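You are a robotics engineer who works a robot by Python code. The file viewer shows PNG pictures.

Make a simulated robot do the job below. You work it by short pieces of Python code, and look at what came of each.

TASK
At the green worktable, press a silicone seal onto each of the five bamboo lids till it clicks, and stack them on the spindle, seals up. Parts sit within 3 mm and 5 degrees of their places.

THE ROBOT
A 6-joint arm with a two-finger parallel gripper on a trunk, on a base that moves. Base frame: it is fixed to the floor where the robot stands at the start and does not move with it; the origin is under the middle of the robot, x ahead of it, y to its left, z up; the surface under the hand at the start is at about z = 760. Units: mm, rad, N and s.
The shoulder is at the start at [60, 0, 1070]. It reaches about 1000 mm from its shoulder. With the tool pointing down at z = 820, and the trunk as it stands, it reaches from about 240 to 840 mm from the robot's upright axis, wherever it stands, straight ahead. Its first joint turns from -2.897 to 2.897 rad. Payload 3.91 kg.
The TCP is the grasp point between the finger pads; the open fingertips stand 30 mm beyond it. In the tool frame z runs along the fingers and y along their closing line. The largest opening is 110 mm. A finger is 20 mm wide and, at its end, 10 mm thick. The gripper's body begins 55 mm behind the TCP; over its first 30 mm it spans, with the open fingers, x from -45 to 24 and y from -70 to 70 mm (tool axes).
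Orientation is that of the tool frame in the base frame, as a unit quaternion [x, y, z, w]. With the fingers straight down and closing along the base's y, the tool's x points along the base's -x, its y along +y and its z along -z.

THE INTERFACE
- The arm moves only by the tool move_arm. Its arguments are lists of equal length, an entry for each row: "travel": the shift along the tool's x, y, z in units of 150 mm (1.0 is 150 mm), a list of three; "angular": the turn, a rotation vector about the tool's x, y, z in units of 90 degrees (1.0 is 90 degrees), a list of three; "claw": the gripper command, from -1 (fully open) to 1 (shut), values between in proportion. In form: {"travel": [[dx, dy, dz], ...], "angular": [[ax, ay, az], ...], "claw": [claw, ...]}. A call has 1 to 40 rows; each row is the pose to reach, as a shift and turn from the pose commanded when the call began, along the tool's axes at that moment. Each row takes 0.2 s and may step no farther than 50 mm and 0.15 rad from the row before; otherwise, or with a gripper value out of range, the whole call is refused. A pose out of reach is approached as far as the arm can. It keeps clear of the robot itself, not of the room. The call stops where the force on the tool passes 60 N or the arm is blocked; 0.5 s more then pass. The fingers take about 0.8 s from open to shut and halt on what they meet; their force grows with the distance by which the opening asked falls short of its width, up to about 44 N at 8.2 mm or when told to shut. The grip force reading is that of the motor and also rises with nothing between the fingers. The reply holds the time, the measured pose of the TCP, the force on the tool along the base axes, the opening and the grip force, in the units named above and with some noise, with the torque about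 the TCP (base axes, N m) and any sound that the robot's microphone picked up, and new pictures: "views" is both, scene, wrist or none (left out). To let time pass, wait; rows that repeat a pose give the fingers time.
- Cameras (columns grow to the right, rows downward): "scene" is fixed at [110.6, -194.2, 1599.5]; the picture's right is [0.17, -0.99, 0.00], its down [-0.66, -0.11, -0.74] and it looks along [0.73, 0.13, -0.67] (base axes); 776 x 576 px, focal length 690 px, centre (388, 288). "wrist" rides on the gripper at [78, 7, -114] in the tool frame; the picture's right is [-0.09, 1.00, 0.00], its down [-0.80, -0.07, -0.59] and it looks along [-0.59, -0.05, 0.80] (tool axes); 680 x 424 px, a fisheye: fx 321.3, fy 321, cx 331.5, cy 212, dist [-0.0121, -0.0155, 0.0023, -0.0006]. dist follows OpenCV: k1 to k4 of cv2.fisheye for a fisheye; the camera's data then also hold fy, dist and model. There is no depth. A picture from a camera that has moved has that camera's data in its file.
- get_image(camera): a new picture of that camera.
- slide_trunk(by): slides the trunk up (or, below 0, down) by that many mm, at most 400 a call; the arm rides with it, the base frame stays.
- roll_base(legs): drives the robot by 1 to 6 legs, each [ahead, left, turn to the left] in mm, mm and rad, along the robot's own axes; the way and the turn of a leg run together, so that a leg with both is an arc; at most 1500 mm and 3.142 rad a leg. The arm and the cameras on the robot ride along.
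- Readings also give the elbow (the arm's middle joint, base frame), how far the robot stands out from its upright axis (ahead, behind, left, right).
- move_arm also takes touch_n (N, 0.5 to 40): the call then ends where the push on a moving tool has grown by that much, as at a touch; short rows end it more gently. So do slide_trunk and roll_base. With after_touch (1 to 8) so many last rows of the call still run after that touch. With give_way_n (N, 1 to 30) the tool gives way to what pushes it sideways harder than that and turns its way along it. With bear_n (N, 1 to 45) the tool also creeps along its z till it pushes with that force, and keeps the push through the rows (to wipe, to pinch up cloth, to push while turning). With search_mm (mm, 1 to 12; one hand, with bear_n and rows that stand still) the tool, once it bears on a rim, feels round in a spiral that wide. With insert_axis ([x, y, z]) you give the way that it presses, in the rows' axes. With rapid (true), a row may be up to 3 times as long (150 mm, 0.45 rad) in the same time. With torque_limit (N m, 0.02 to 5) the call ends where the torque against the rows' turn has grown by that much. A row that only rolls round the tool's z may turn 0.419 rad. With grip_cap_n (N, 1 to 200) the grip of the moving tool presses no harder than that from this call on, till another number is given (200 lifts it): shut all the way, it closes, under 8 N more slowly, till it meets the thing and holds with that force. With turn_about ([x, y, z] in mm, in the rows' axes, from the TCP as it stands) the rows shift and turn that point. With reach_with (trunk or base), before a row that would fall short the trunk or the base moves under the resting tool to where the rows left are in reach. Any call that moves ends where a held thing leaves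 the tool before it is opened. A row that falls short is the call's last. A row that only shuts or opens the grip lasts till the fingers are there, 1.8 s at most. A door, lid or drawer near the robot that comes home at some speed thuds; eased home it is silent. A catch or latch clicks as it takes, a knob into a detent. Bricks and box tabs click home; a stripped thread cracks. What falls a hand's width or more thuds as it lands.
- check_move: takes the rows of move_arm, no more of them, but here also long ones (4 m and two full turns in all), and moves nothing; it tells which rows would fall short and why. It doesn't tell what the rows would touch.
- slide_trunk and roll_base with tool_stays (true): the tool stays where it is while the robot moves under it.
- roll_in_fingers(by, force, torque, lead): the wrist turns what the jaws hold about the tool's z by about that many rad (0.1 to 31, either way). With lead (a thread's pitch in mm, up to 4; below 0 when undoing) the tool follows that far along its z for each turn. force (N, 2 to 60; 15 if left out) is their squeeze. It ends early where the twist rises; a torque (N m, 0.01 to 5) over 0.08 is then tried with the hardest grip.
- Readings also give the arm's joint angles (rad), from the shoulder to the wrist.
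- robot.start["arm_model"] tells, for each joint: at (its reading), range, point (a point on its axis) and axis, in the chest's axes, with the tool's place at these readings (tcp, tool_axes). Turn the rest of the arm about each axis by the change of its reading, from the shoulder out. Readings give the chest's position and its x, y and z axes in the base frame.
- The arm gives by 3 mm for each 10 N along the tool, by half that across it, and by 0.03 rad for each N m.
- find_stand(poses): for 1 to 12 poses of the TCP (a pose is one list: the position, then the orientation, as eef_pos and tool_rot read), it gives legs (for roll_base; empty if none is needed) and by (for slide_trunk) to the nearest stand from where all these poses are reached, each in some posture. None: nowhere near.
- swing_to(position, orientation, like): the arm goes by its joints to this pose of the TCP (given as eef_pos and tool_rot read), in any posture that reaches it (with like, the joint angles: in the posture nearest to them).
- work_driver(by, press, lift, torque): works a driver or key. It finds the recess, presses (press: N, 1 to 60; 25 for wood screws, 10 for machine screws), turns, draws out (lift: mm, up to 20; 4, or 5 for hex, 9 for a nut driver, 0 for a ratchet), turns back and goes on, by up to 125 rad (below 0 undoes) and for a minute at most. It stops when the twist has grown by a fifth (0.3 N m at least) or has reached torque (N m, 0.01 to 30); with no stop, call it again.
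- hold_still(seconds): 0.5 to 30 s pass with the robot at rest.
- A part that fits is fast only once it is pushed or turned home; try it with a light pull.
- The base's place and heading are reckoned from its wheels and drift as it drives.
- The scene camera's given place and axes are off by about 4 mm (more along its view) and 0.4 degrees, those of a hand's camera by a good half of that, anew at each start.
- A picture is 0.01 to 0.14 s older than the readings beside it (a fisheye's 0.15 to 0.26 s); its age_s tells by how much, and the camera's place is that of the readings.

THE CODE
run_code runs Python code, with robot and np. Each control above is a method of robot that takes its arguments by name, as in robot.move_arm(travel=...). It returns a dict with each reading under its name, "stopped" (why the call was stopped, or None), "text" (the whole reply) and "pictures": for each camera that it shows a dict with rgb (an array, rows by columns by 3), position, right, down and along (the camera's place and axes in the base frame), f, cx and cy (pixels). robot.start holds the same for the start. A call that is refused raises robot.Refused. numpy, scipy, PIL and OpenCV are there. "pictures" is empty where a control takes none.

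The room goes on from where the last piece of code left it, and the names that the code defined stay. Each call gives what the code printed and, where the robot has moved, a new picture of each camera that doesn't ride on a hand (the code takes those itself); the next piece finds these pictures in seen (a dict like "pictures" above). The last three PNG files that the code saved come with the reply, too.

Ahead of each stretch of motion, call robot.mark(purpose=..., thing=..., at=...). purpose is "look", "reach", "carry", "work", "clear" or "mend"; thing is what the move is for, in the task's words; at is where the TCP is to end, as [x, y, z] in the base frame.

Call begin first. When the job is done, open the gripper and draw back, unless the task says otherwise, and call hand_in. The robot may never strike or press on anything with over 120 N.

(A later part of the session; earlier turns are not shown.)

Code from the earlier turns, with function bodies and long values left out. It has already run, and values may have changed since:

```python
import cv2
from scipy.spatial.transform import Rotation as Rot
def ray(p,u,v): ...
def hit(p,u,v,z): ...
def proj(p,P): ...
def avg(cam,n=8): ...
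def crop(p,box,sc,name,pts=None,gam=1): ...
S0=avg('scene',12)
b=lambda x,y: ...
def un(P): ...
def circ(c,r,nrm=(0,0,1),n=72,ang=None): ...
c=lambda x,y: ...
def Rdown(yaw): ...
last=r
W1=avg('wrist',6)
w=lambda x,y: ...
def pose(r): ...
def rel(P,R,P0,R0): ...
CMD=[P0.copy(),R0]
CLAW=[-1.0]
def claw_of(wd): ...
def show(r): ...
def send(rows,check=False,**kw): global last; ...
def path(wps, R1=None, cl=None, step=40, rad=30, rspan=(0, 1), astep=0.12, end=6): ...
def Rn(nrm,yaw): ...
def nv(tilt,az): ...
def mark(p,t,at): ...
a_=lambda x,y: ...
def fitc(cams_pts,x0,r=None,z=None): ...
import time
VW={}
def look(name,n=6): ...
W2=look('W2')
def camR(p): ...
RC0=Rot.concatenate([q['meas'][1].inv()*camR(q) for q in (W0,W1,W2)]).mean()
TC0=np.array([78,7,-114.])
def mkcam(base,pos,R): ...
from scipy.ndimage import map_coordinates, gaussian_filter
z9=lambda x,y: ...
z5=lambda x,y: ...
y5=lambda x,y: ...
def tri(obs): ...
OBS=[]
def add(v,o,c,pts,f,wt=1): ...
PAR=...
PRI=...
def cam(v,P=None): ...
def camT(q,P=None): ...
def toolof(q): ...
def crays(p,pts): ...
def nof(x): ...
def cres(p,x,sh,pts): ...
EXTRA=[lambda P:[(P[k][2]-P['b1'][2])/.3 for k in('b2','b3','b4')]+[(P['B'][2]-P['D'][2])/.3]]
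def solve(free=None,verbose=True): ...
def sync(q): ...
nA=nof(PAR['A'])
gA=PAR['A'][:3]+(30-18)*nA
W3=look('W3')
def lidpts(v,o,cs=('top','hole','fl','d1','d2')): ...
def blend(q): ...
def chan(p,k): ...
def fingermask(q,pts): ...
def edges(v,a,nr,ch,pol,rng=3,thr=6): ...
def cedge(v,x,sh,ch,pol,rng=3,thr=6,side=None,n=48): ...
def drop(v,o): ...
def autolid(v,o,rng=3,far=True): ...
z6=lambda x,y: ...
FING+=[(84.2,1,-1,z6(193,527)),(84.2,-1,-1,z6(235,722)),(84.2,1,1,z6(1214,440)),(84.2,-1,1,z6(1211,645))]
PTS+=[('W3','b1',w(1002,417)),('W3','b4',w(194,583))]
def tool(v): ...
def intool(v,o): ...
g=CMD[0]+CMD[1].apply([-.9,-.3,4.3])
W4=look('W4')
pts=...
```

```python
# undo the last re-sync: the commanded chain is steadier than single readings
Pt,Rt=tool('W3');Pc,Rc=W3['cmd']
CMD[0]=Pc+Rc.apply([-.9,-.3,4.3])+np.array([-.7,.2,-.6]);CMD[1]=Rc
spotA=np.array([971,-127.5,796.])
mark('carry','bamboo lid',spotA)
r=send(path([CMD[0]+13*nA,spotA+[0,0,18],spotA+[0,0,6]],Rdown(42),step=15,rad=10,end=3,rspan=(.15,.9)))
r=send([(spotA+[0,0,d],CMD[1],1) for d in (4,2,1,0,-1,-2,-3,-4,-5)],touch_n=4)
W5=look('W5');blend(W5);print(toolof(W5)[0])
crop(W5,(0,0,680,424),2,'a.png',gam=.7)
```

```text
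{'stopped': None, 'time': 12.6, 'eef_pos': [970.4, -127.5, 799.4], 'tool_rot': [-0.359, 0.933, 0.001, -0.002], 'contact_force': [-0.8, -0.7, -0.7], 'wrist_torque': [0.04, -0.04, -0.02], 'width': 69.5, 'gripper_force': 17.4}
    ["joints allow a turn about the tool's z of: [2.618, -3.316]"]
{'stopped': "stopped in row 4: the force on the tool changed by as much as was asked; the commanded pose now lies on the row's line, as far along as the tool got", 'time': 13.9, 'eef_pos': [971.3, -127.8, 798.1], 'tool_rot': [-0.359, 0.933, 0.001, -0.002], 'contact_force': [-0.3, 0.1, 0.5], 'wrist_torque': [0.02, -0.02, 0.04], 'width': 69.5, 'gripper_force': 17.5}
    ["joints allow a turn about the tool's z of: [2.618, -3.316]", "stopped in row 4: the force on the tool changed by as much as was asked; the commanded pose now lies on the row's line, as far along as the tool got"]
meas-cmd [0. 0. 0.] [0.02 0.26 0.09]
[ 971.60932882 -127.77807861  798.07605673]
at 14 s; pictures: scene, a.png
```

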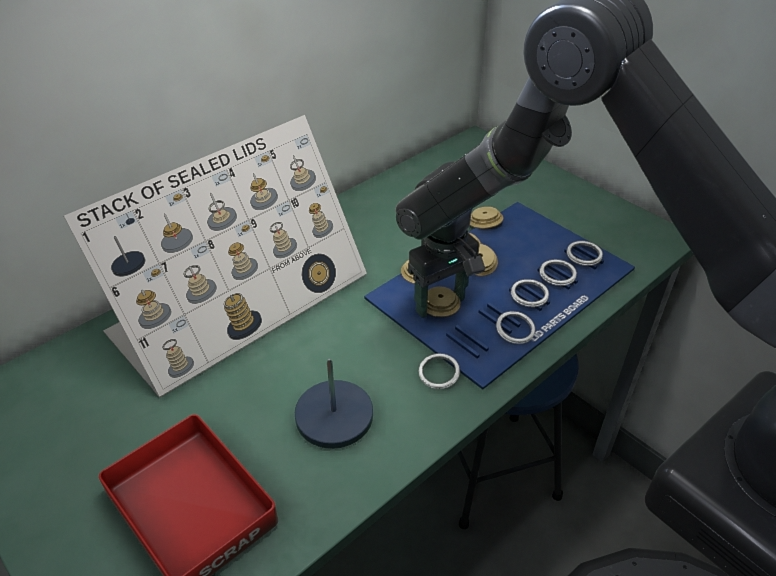

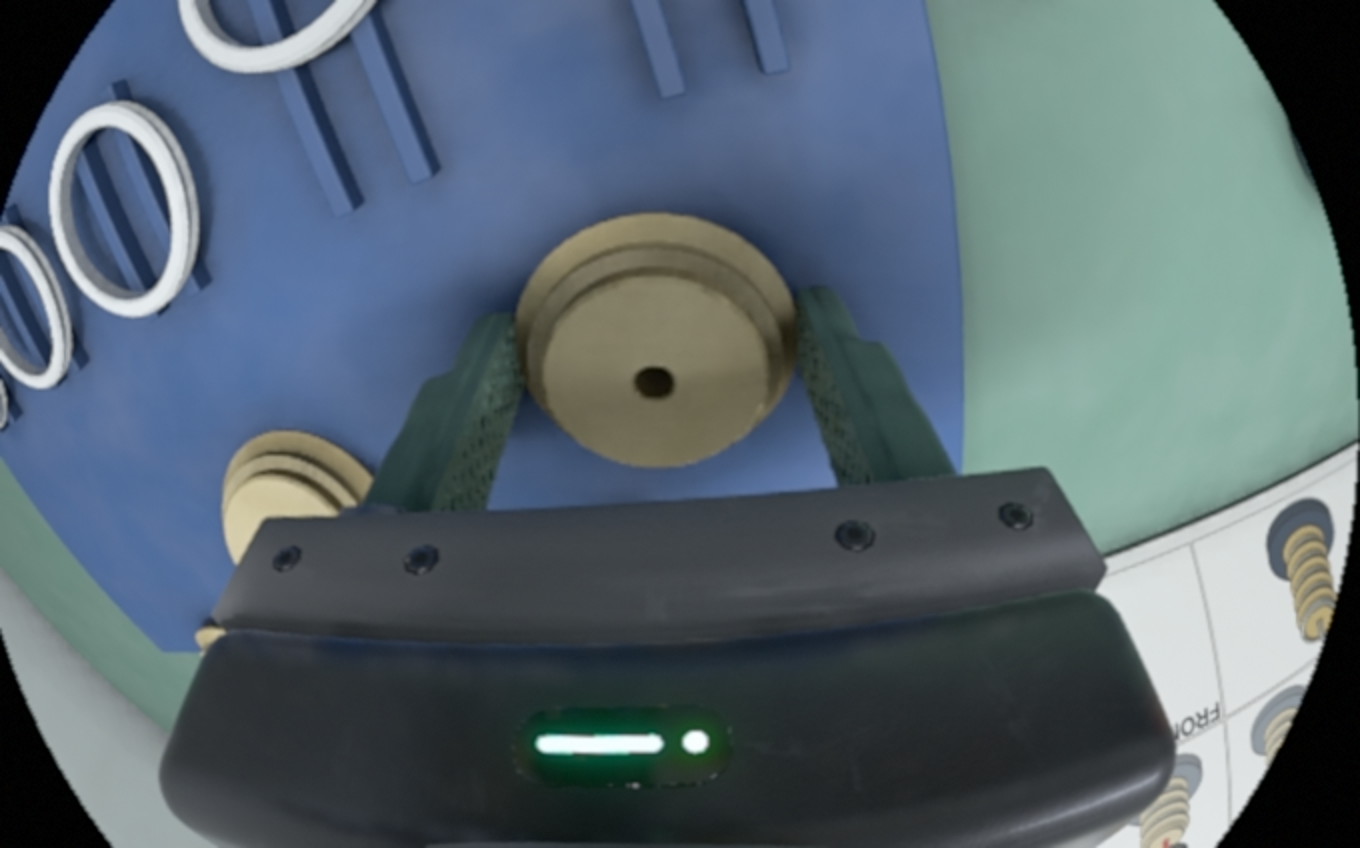

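```python
def sdfmin(p,x,sh,pts):
    Ro,Ri,h,rho=sh;n=nof(x);d=crays(p,pts);d/=np.linalg.norm(d,axis=1)[:,None];o=p['position']
    t0=((x[:3]-o)@n)/(d@n);zz=np.linspace(-6,6,61)
    X=o+d[:,None,:]*(t0[:,None]+zz[None,:]/(d@n)[:,None])[...,None]-x[:3]
    z=X@n;rr=np.sqrt(np.maximum((X**2).sum(2)-z**2,0))
    a=np.abs(rr-(Ro+Ri)/2)-((Ro-Ri)/2-rho);bb=np.abs(z)-(h-rho)
    s=np.hypot(np.maximum(a,0),np.maximum(bb,0))+np.minimum(np.maximum(a,bb),0)-rho
    return s.min(1)*p['f']/t0
def sres(p,x,P,pts): return sdfmin(p,x,P['seal'],pts)
def sealsil(v,x,inner,side=(-1,1),n=40):
    p=cam(v);sh=PAR['seal'];nn=nof(x);c=x[:3];r0=sh[1] if inner else sh[0];Q=circ(c,r0,nn,n)
    tc=p['position']-c;tc-=nn*(tc@nn);tc/=np.linalg.norm(tc);cs=(Q-c)@tc/r0;Q=Q[(cs>=side[0])&(cs<=side[1])]
    a=proj(p,Q);t=proj(p,Q+.01*np.cross(nn,Q-c))-a;nr=np.stack([t[:,1],-t[:,0]],1);nr/=np.linalg.norm(nr,axis=1)[:,None]
    nr*=np.sign(((proj(p,c+(Q-c)*1.01)-a)*nr).sum(1))[:,None]*(-1 if inner else 1)
    a=a+nr*5*p['f']/np.linalg.norm(c-p['position'])
    for i in range(5): a=a-nr*sdfmin(p,x,sh,a)[:,None]*.9
    if v[0]!='S':
        ok=fingermask(VW[v],a)&fingermask(VW[v],a+2*nr);a=a[ok];nr=nr[ok]
    return a,nr
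def autoseal(v,o,rng=3,ch='r',inside=(.2,1),outside=(-1,1)):
    drop(v,o)
    if v[0]!='S': PAR.setdefault(v,np.zeros(6))
    out=[]
    for inner,side in((False,outside),(True,inside)):
        a,nr=sealsil(v,PAR[o],inner,side,28 if v[0]=='S' else 36)
        e=edges(v,a,nr,ch,-1,rng,6);out.append(e)
    e=np.vstack(out)
    if len(e): OBS.append((v,o,sres,e,.8))
    return out
PAR['seal']=np.array([32.6,25.6,3.5,2.]);PRI['seal']=(PAR['seal'].copy(),np.array([2,2,1.5,.3]))
PAR.update(s1=np.array([822,-145,768,-.1,.07]),s2=np.array([934,-258,773,-.08,-.1]),s3=np.array([1020,-279,775,0,0.]),s4=np.array([1084,-328,775,0,0.]),s5=np.array([1148,-377,775,0,0.]))
for k in('s3','s4','s5'): PRI[k]=(PAR[k].copy(),np.r_[99,99,99,.004,.004])
for k,q in dict(s1=(637,764),s2=(942,588),s3=(1000,451),s4=(1113,369),s5=(1220,292)).items(): PAR[k][:3]=hit(cam('S'),*b(*q),PAR[k][2])
EXTRA.append(lambda P:[(P['s3'][2]-P['s4'][2])/.2,(P['s3'][2]-P['s5'][2])/.2,(P['b1'][2]-766.3)/.8])
PAR['W5']=np.zeros(6);PAR['Af']=np.array([972,-127.5,786,0,0.]);drop('W4','Ah');PAR.pop('Ah');PAR.pop('W4')
PTS+=[('W5','b4',w(163,652))]
for rg in(6,2): autolid('W5','Af',rg);solve(['Af'],[])
SV=[('S',k) for k in('s1','s2','s3','s4','s5')]+[('W1',k) for k in('s1','s2','s3','s4','s5')]+[('W2','s3'),('W2','s4'),('W2','s5'),('W3','s3'),('W5','s3'),('W5','s2')]
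for rg in(3,1.6):
    D_={}
    for v,o in SV: D_.setdefault(v,[]).extend(autoseal(v,o,rg))
    solve(verbose=rg<2 or [])
print(intool('W5','Af'),tool('W5')[0])
crop(W5,(0,0,420,260),4,'a.png',D_['W5']+lidpts('W5','Af'),gam=.8);crop(W1,(20,50,340,220),5,'b.png',D_['W1']);crop(S0,(405,230,615,400),7,'c.png',D_['S'])
```

```text
rms 0.6
rms 0.95
rms 0.65
rms 0.57
S [-4.6  5.6  0.5] [-0.15  0.27  0.29]
M [2.  0.8 1.2] [0.02 0.06 0.14]
W1 [-0.3 -0.2  0.2] [0.07 0.06 0.03]
W2 [ 0.   0.3 -1. ] [-0.03 -0.02  0.04]
A [1001.3 -119.3  789.6] tilt 9.2 az -133 sd [0.8 0.6 1. ] [0.5 0.4]
B [1051.   -80.9  784.8] tilt 0.5 az -161 sd [0.9 0.7 1. ] [0.3 0.2]
C [1088.9 -185.2  792.3] tilt 17.1 az -156 sd [1.  0.7 1. ] [0.5 0.5]
D [1136.5 -152.3  784.8] tilt 0.1 az 156 sd [1.2 0.8 1.1] [0.3 0.3]
E [1233.9 -183.6  783.1] tilt 14.1 az 60 sd [12.8  1.   9.4] [1.1 1.1]
top [25.82 -0.  ] [0.1 0. ]
hole [4.53 0.  ] [0. 0.]
fl [ 35.36 -14.44] [0.1 0.2]
d1 [26.26 -4.91] [0.5 0.8]
d2 [29.59 -8.48] [0.5 0.8]
pad [1.45] [0.4]
b1 [971.46   7.17 766.36] [0.9 1.  0.7]
b2 [ 802.56 -214.19  766.39] [1.  0.9 0.8]
b3 [1136.86 -467.98  766.35] [2.  1.6 0.8]
b4 [1306.9  -247.37  766.37] [2.3 1.3 0.8]
W3 [ 0.7 -0.7  1.7] [-0.07 -0.05 -0.  ]
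seal [31.84 26.18  4.19  1.97] [0.1 0.1 0.2 0.3]
s1 [ 823.1 -143.5  766.7] tilt 8.4 az 139 sd [0.8 0.7 1.2] [0.8 1. ]
s2 [ 932.9 -257.8  775.6] tilt 9.1 az -123 sd [0.8 0.7 1.1] [0.5 0.5]
s3 [1018.2 -278.5  778.9] tilt 0.2 az -18 sd [0.9 0.7 1. ] [0.2 0.2]
s4 [1082.3 -327.2  778.9] tilt 0.0 az -30 sd [1.  0.9 1.1] [0.2 0.2]
s5 [1146.4 -376.   778.9] tilt 0.0 az 93 sd [1.3 1.  1.1] [0.2 0.2]
W5 [-0.4  0.5 -0.5] [ 0.    0.03 -0.09]
Af [ 972.6 -126.4  788. ] tilt 2.1 az -14 sd [0.8 0.6 1.1] [0.5 0.4]
(array([-1.6595298 , -0.21325053,  9.58868962]), array([-0.01864627, -0.02627815, -0.99948075])) [ 971.23172563 -127.39324457  797.56970944]
at 14 s; pictures: a.png, b.png, c.png
```

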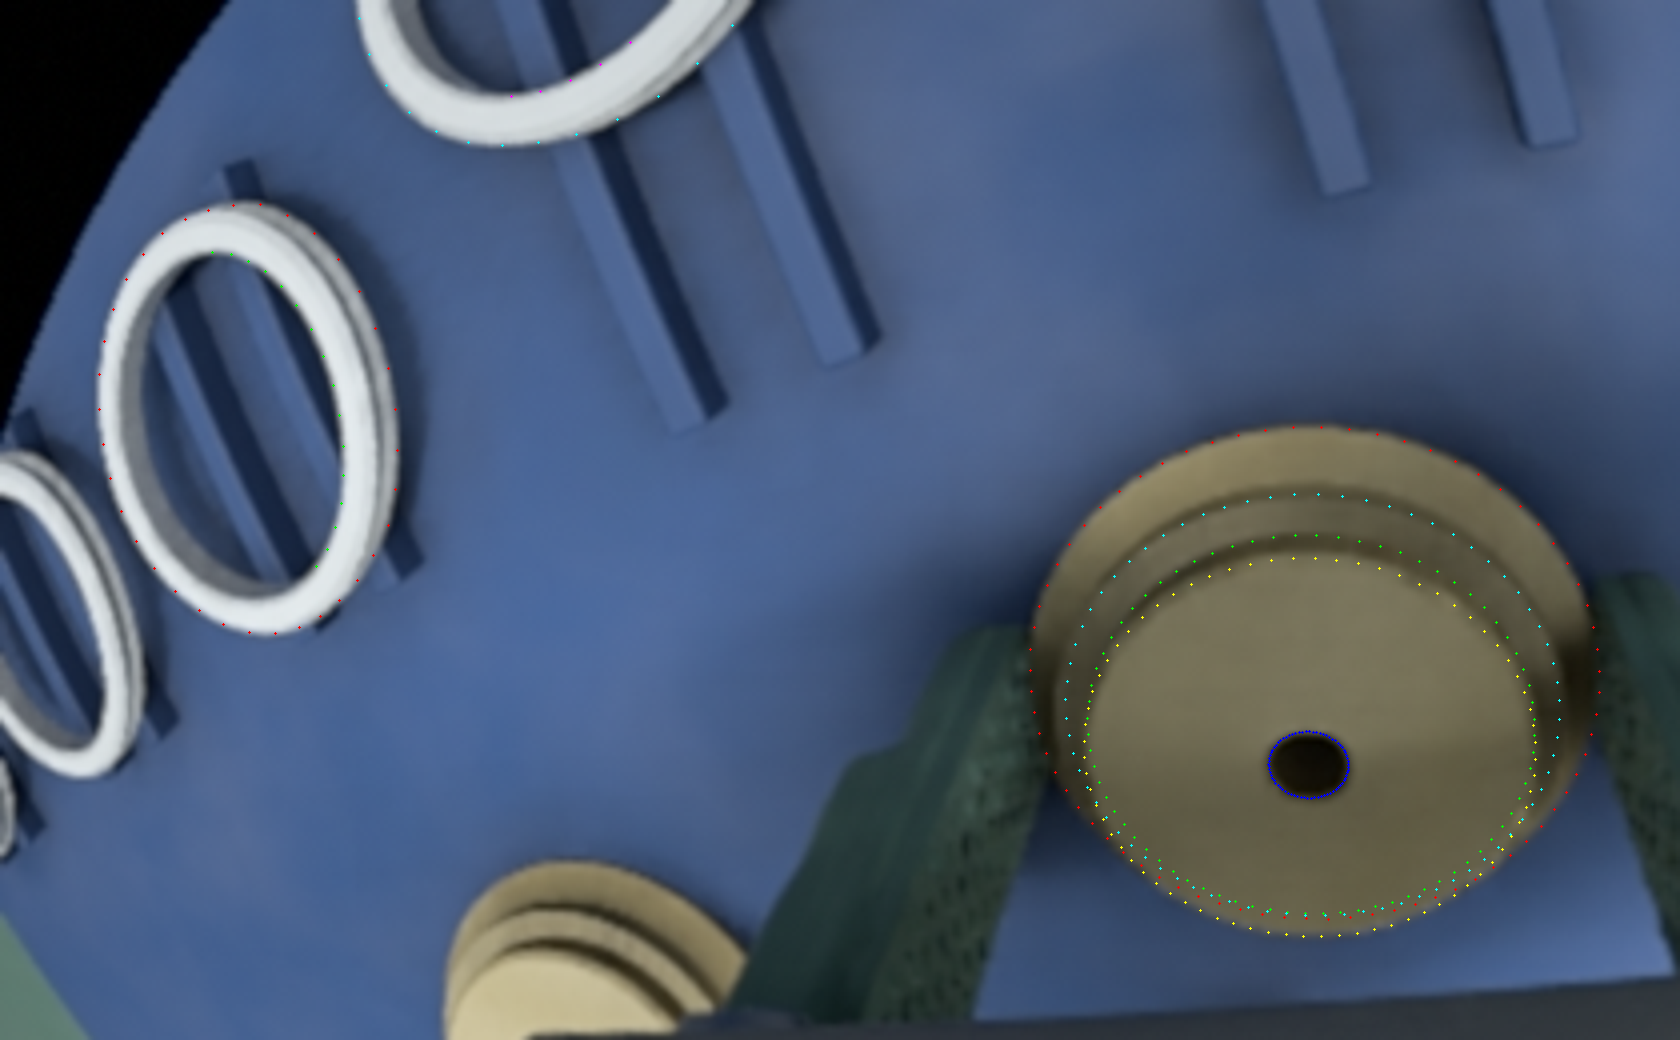

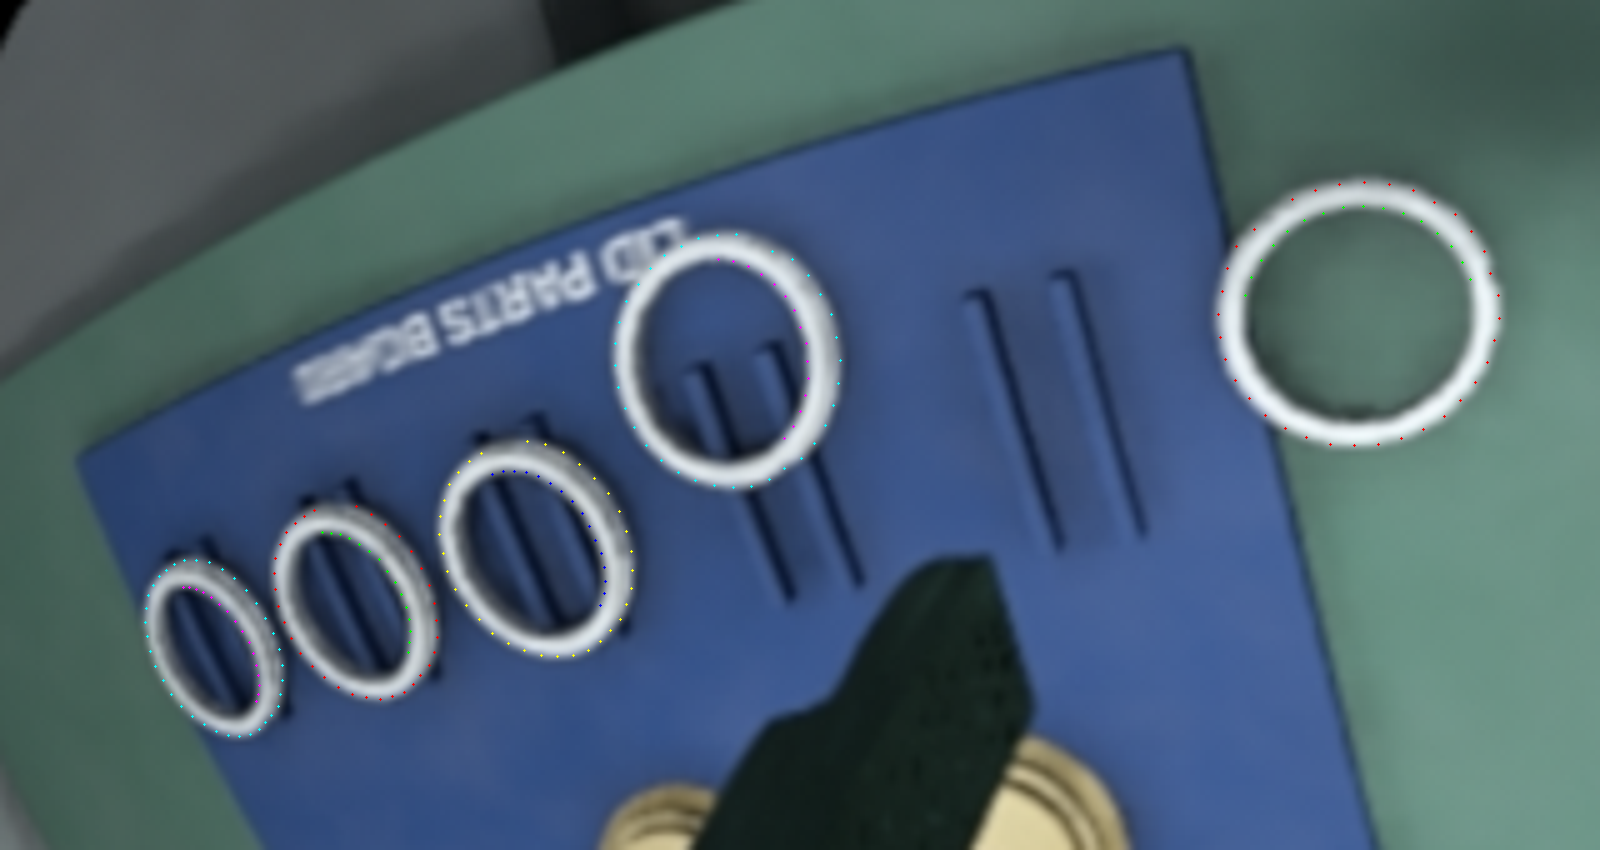

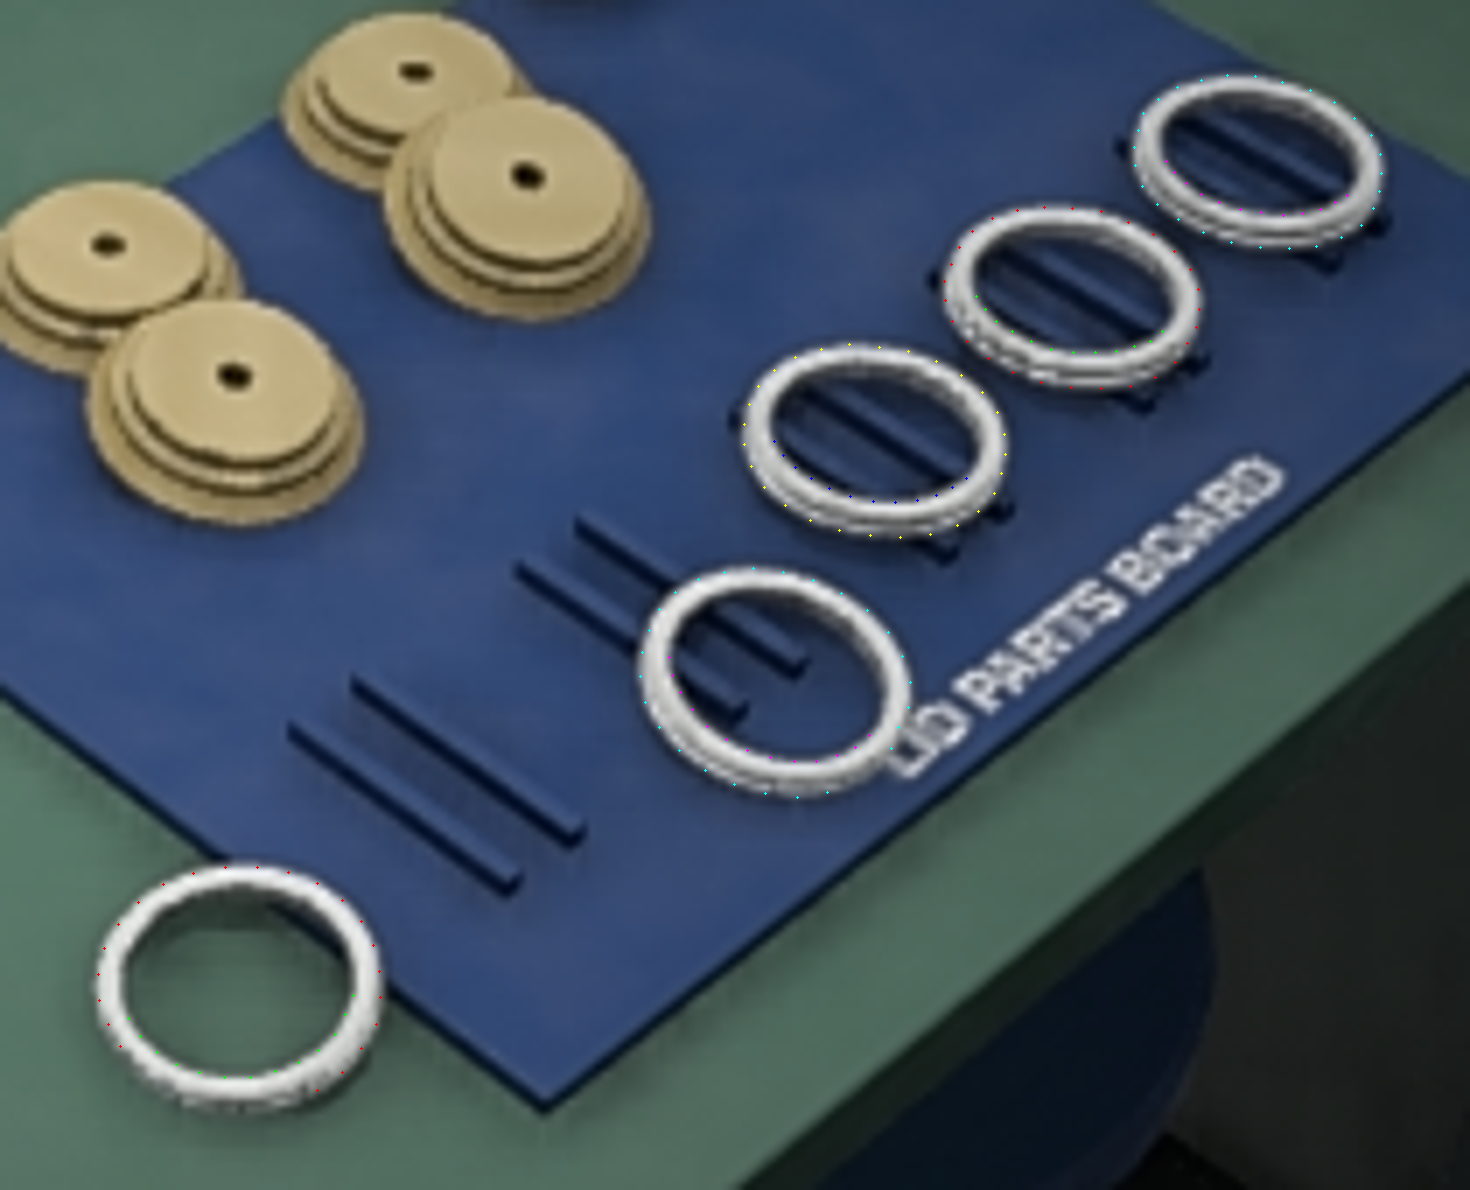

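```python
CMD[0]=np.array([971.2,-127.5,797.8])
mark('clear','bamboo lid',CMD[0])
r=send([(CMD[0],CMD[1],claw_of(80))])
W6=look('W6',12);blend(W6);print(toolof(W6)[0])
drop('W5','Af')
PAR['Af']=np.array([972.6,-126.4,785,0,0.]);PRI['Af']=(PAR['Af'].copy(),np.r_[99,99,99,.003,.003])
EXTRA.append(lambda P:[(P['Af'][2]-P['B'][2])/.2])
for rg in(4,2): autoseal('W6','s3',rg);autoseal('W6','s2',rg);autolid('W6','C',rg);solve(['W6'])
for rg in(6,2): pts=autolid('W6','Af',rg);solve(['Af'])
print(intool('W6','Af'))
crop(W6,(230,80,430,250),7,'a.png',pts+lidpts('W6','Af'),gam=.8)
```

```text
{'stopped': None, 'time': 14.7, 'eef_pos': [971.0, -127.9, 798.0], 'tool_rot': [-0.359, 0.933, 0.0, -0.002], 'contact_force': [-0.2, -1.5, 0.9], 'wrist_torque': [-0.08, -0.04, -0.02], 'width': 80.2, 'gripper_force': 0.5}
    ['mean force: [-0.23, -0.26, 0.27]', "joints allow a turn about the tool's z of: [2.618, -3.316]"]
meas-cmd [-0.2 -0.4  0.2] [-0.08  0.21  0.09]
[ 971.18294207 -127.59829266  797.85003818]
rms 0.77
W6 [-0.3 -0.4 -0.4] [ 0.02  0.07 -0.01]
rms 0.51
W6 [-0.4 -0.4 -0.4] [ 0.02  0.07 -0.01]
rms 0.72
Af [ 971.6 -127.1  784.2] tilt 0.1 az 6 sd [0.1 0.1 0.2] [0.2 0.2]
rms 1.04
Af [ 971.4 -127.2  784.2] tilt 0.4 az -142 sd [0.1 0.1 0.2] [0.2 0.2]
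(array([-1.09814179,  0.05578993, 13.11702267]), array([ 0.01050006,  0.00302218, -0.99994031]))
at 15 s; pictures: scene, a.png
```

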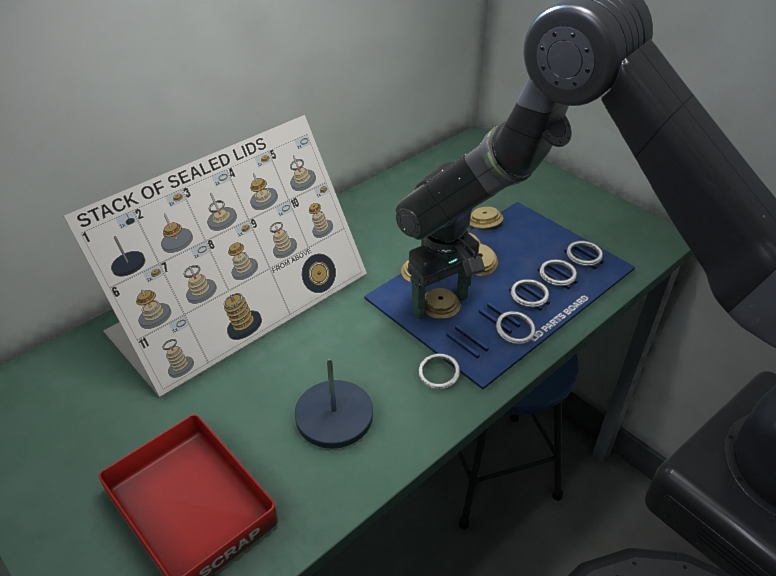

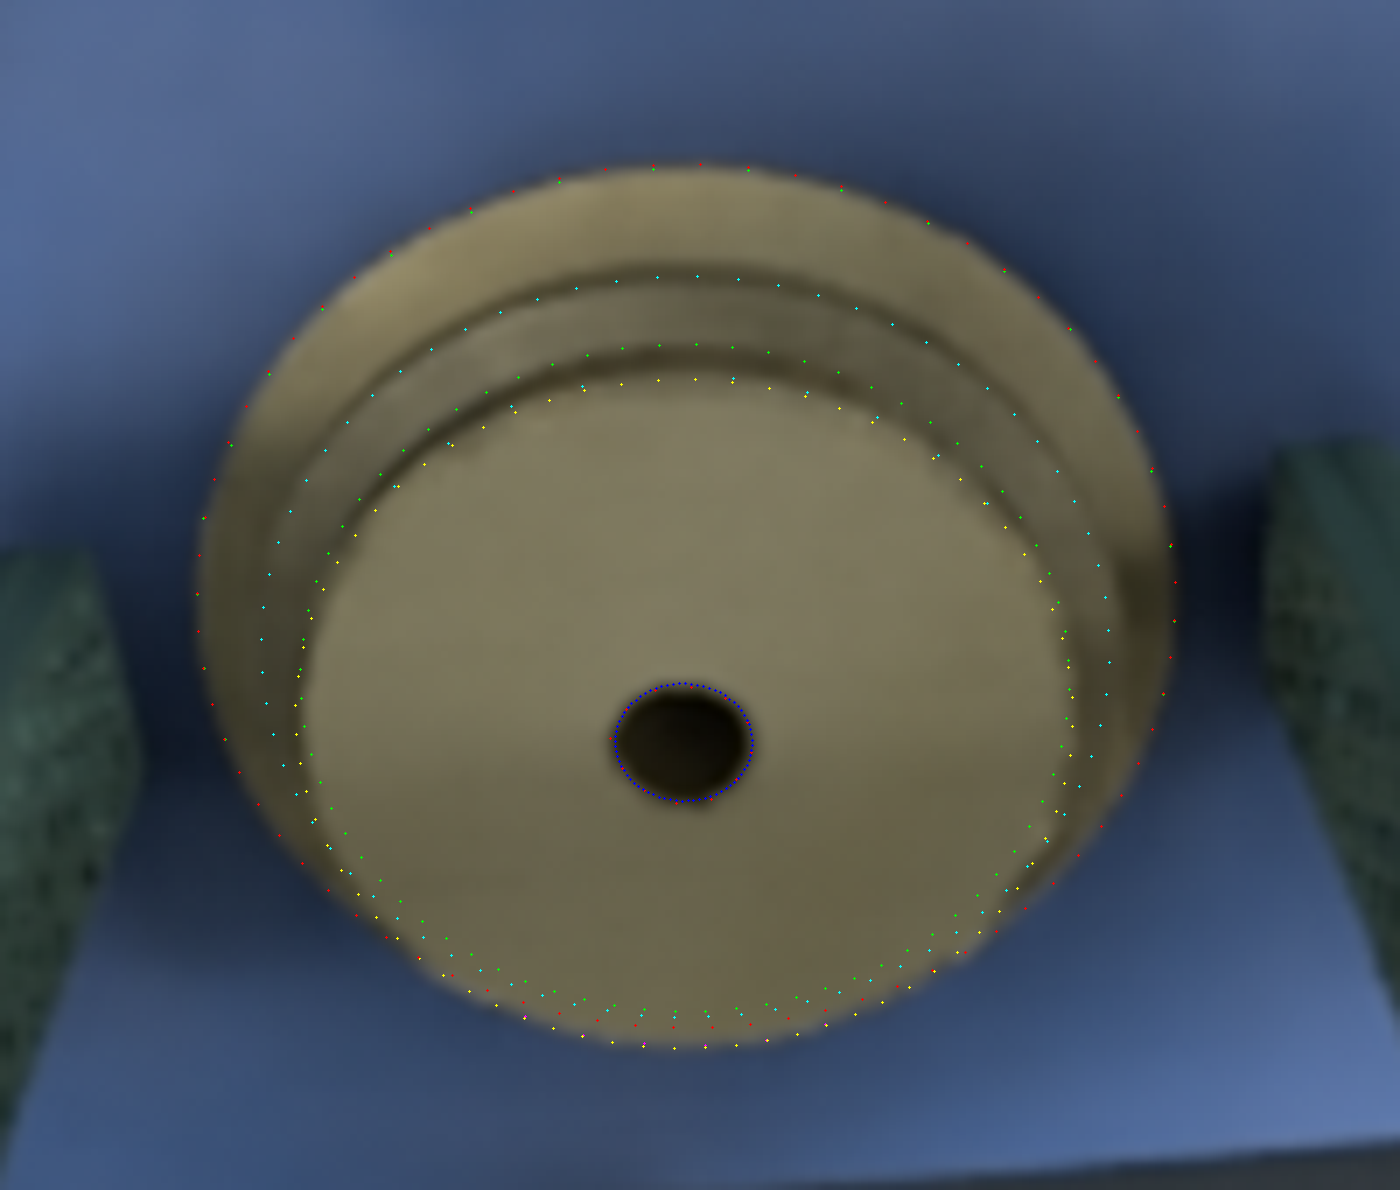

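```python
solve(verbose=['M','Af','B','s3','seal','top','fl'])
LOG=[]
def look(name,n=8):
    time.sleep(.4)
    q=avg('wrist',n);q['cmd']=(CMD[0].copy(),CMD[1]);q['meas']=pose(last);q['width']=last['width'];VW[name]=q;blend(q);PAR[name]=np.zeros(6)
    P,R=toolof(q);e=np.r_[P-CMD[0],np.degrees((R*CMD[1].inv()).as_rotvec())];LOG.append(e);print(name,'meas-cmd',e.round(2))
    return q
g=PAR['s3'][:3]+[0,0,26]
mark('reach','silicone seal',g)
r=send(path([np.r_[CMD[0][:2],842],np.r_[g[:2],842],g],Rdown(26),claw_of(76),step=35,rad=20,end=4,rspan=(.15,.8)))
W7=look('W7')
for rg in(6,2): pts=autoseal('W7','s3',rg)+autoseal('W7','s2',rg)+autoseal('W7','s5',rg);solve(['W7'])
print(intool('W7','s3'),tool('W7')[0])
crop(W7,(100,0,560,260),3,'a.png',pts,gam=.8)
```

```text
rms 0.57
M [1.9 1.  1.2] [0.12 0.08 0.11]
B [1051.3  -80.6  784.4] tilt 0.3 az -172 sd [0.8 0.7 1. ] [0.3 0.2]
top [25.96 -0.  ] [0.1 0. ]
fl [ 35.34 -14.29] [0.1 0.1]
seal [31.86 26.17  4.14  1.99] [0.1 0.1 0.2 0.3]
s3 [1018.3 -278.4  779.3] tilt 0.2 az -2 sd [0.8 0.7 1. ] [0.1 0.2]
Af [ 971.5 -127.   784.3] tilt 0.1 az -133 sd [0.7 0.6 1. ] [0.2 0.2]
{'stopped': None, 'time': 17.4, 'eef_pos': [1019.1, -279.8, 804.4], 'tool_rot': [-0.227, 0.974, -0.001, -0.002], 'contact_force': [0.1, 0.4, -0.3], 'wrist_torque': [-0.04, 0.0, 0.0], 'width': 77.1, 'gripper_force': 0.1}
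    ["joints allow a turn about the tool's z of: [2.618, -3.316]"]
W7 meas-cmd [ 1.16 -0.9  -0.26 -0.09  0.14  0.19]
rms 1.02
W7 [-0.8 -0.2  0.3] [ 0.03  0.11 -0.09]
rms 0.67
W7 [-0.7 -0.1  0.3] [-0.    0.12 -0.09]
(array([-0.4025759 ,  1.0911073 , 25.92497579]), array([ 0.00124589, -0.00134373, -0.99999832])) [1018.49262104 -279.53712537  805.22691324]
at 17 s; pictures: scene, a.png
```

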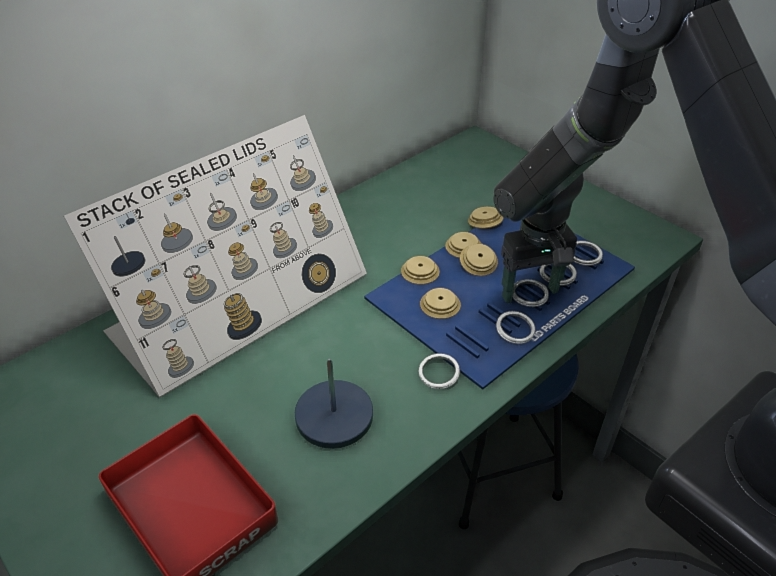

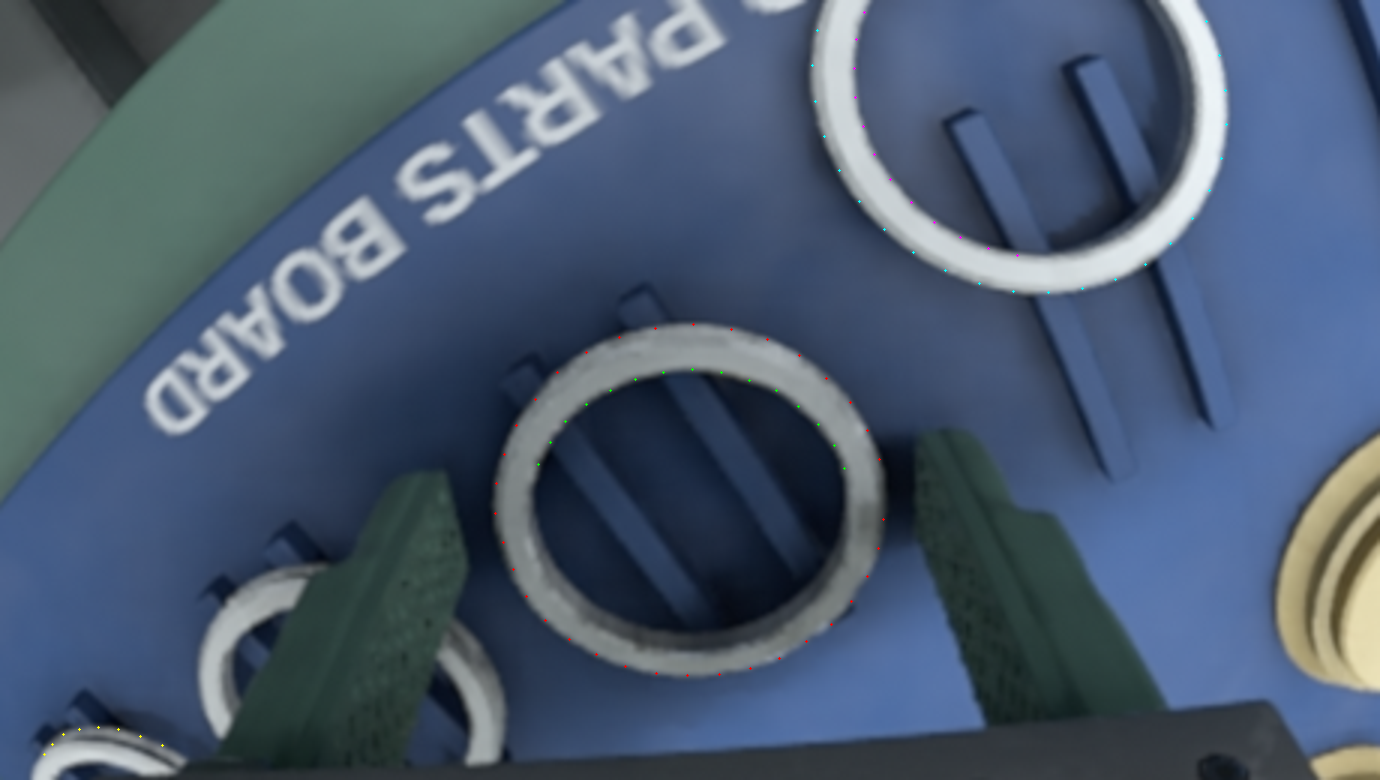

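```python
g=CMD[0]+CMD[1].apply([-.3,.7,.9])
mark('reach','silicone seal',g)
r=send([(g,CMD[1],1)],grip_cap_n=40)
def heldseal(v,name,x0=(0,0,25),rg=(5,2),**kw):
    P,R=tool(v);n=R.apply([0,0,-1]);PAR[name]=np.r_[P+R.apply(x0),n[:2]/n[2]]
    for k in rg: pts=autoseal(v,name,k,**kw);solve([name],[])
    c,n=intool(v,name);print('seal in tool',c.round(2),'lean',np.degrees(n[:2]).round(1));return pts
W8=look('W8');pts=heldseal('W8','h8')
c,n=intool('W8','h8')
assert 58<r['width']<66 and abs(c[0])<3
Rp=Rdown(42)
tg=PAR['Af'][:3]+[0,0,4.1+5]-Rp.apply(c)
mark('carry','silicone seal',tg)
r=send(path([np.r_[CMD[0][:2],842],np.r_[tg[:2],842],tg],Rp,step=35,rad=18,end=4,rspan=(.15,.8)))
W9=look('W9')
crop(W9,(100,0,560,260),3,'a.png',lidpts('W9','Af',('top','hole','fl')),gam=.8)
```

```text
{'stopped': None, 'time': 18.3, 'eef_pos': [1018.7, -277.2, 804.7], 'tool_rot': [-0.226, 0.974, 0.002, 0.001], 'contact_force': [0.1, 1.3, -0.2], 'wrist_torque': [0.0, 0.0, 0.0], 'width': 62.3, 'gripper_force': 43.2}
    ["joints allow a turn about the tool's z of: [2.618, -3.316]"]
W8 meas-cmd [ 0.83  0.79  0.53  0.27 -0.04  0.17]
rms 0.8
rms 0.62
seal in tool [ 1.7   0.21 23.68] lean [-0.   1.4]
{'stopped': None, 'time': 20.6, 'eef_pos': [975.8, -125.1, 816.3], 'tool_rot': [-0.358, 0.934, 0.002, 0.001], 'contact_force': [0.2, -0.5, 0.5], 'wrist_torque': [-0.03, 0.01, -0.01], 'width': 62.3, 'gripper_force': 43.8}
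    ["joints allow a turn about the tool's z of: [2.618, -3.316]"]
W9 meas-cmd [ 2.89  0.62 -0.31  0.28 -0.02 -0.01]
at 21 s; pictures: scene, a.png
```

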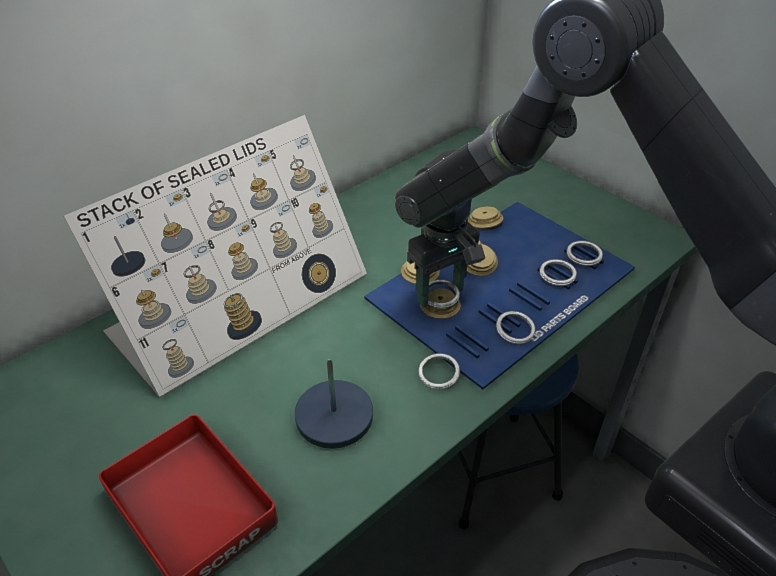

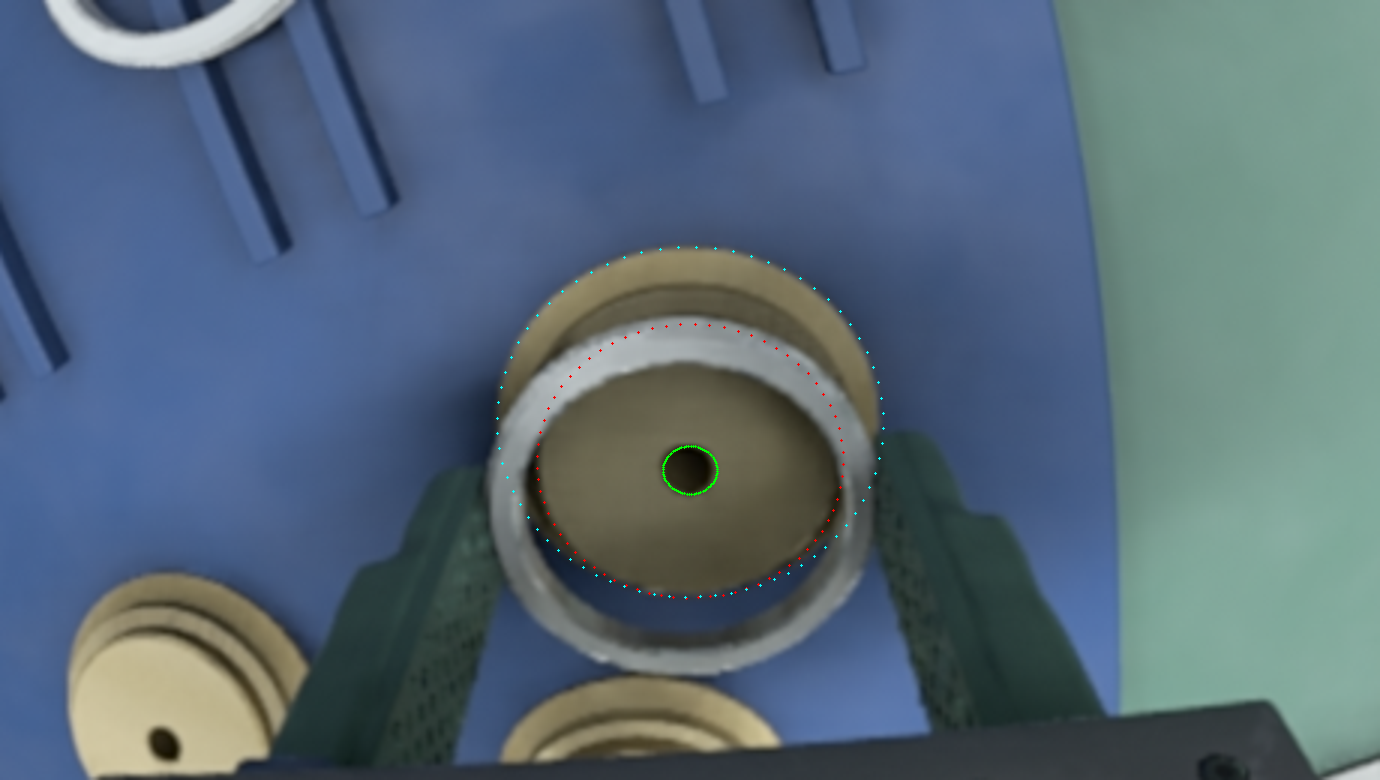

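```python
_chan=chan
def chan(p,k):
    if k=='m': return np.minimum(p['rgb'][...,0],p['rgb'][...,2])
    return _chan(p,k)
drop('W8','h8');PAR.pop('h8');PAR.pop('W8')
def lidunder(v,o,rng):
    drop(v,o);x=PAR[o];out=[]
    for c,p in [('hole',cedge(v,x,PAR['hole'],'r',1,rng,thr=4,n=16)),('fl',cedge(v,x,PAR['fl'],'r',-1,rng,side=(.2,1),n=48))]:
        if len(p): OBS.append((v,o,c,p,1))
        out.append(p)
    return out
for rg in(4,2): pl=lidunder('W9','Af',rg)+autolid('W9','C',rg,False)+autoseal('W9','s2',rg);solve(['W9'],[])
solve(verbose=['M','Af','B','s3','seal','top','fl','W9','W7','C'])
ps=heldseal('W9','h',ch='m')
print(intool('W9','Af'),tool('W9')[0],intool('W7','s3'))
crop(W9,(240,70,420,240),7,'a.png',pl+ps,gam=.8)
crop(W5,(15,40,115,170),9,'b.png',gam=1.6)
```

```text
rms 0.64
rms 0.66
rms 0.58
M [1.9 1.1 1. ] [0.14 0.09 0.07]
B [1051.3  -80.5  784.3] tilt 0.3 az -175 sd [0.8 0.6 1. ] [0.3 0.2]
C [1089.1 -185.   792.3] tilt 16.8 az -156 sd [0.8 0.5 1. ] [0.4 0.3]
top [25.97 -0.  ] [0.1 0. ]
fl [ 35.35 -14.29] [0.1 0.1]
seal [31.86 26.24  4.14  1.93] [0.1 0.1 0.2 0.2]
s3 [1018.5 -278.4  779.3] tilt 0.3 az -7 sd [0.7 0.5 1. ] [0.1 0.1]
Af [ 971.8 -127.1  784.2] tilt 0.1 az -123 sd [0.6 0.5 1. ] [0.2 0.2]
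W7 [-0.4 -0.2 -0.2] [ 0.02  0.04 -0.03]
W9 [-0.4  0.1  1.1] [-0.06 -0.03  0.03]
rms 0.52
rms 0.62
seal in tool [ 1.83  0.16 23.44] lean [-0.1  1.4]
(array([ 3.98220384,  1.09483935, 33.65176156]), array([-9.69871597e-04,  1.60577862e-03, -9.99998240e-01])) [ 975.42656278 -125.38668282  817.9007802 ] (array([-0.18002303,  1.20223124, 25.51652777]), array([-0.00113151, -0.00258027, -0.99999603]))
at 21 s; pictures: a.png, b.png
```

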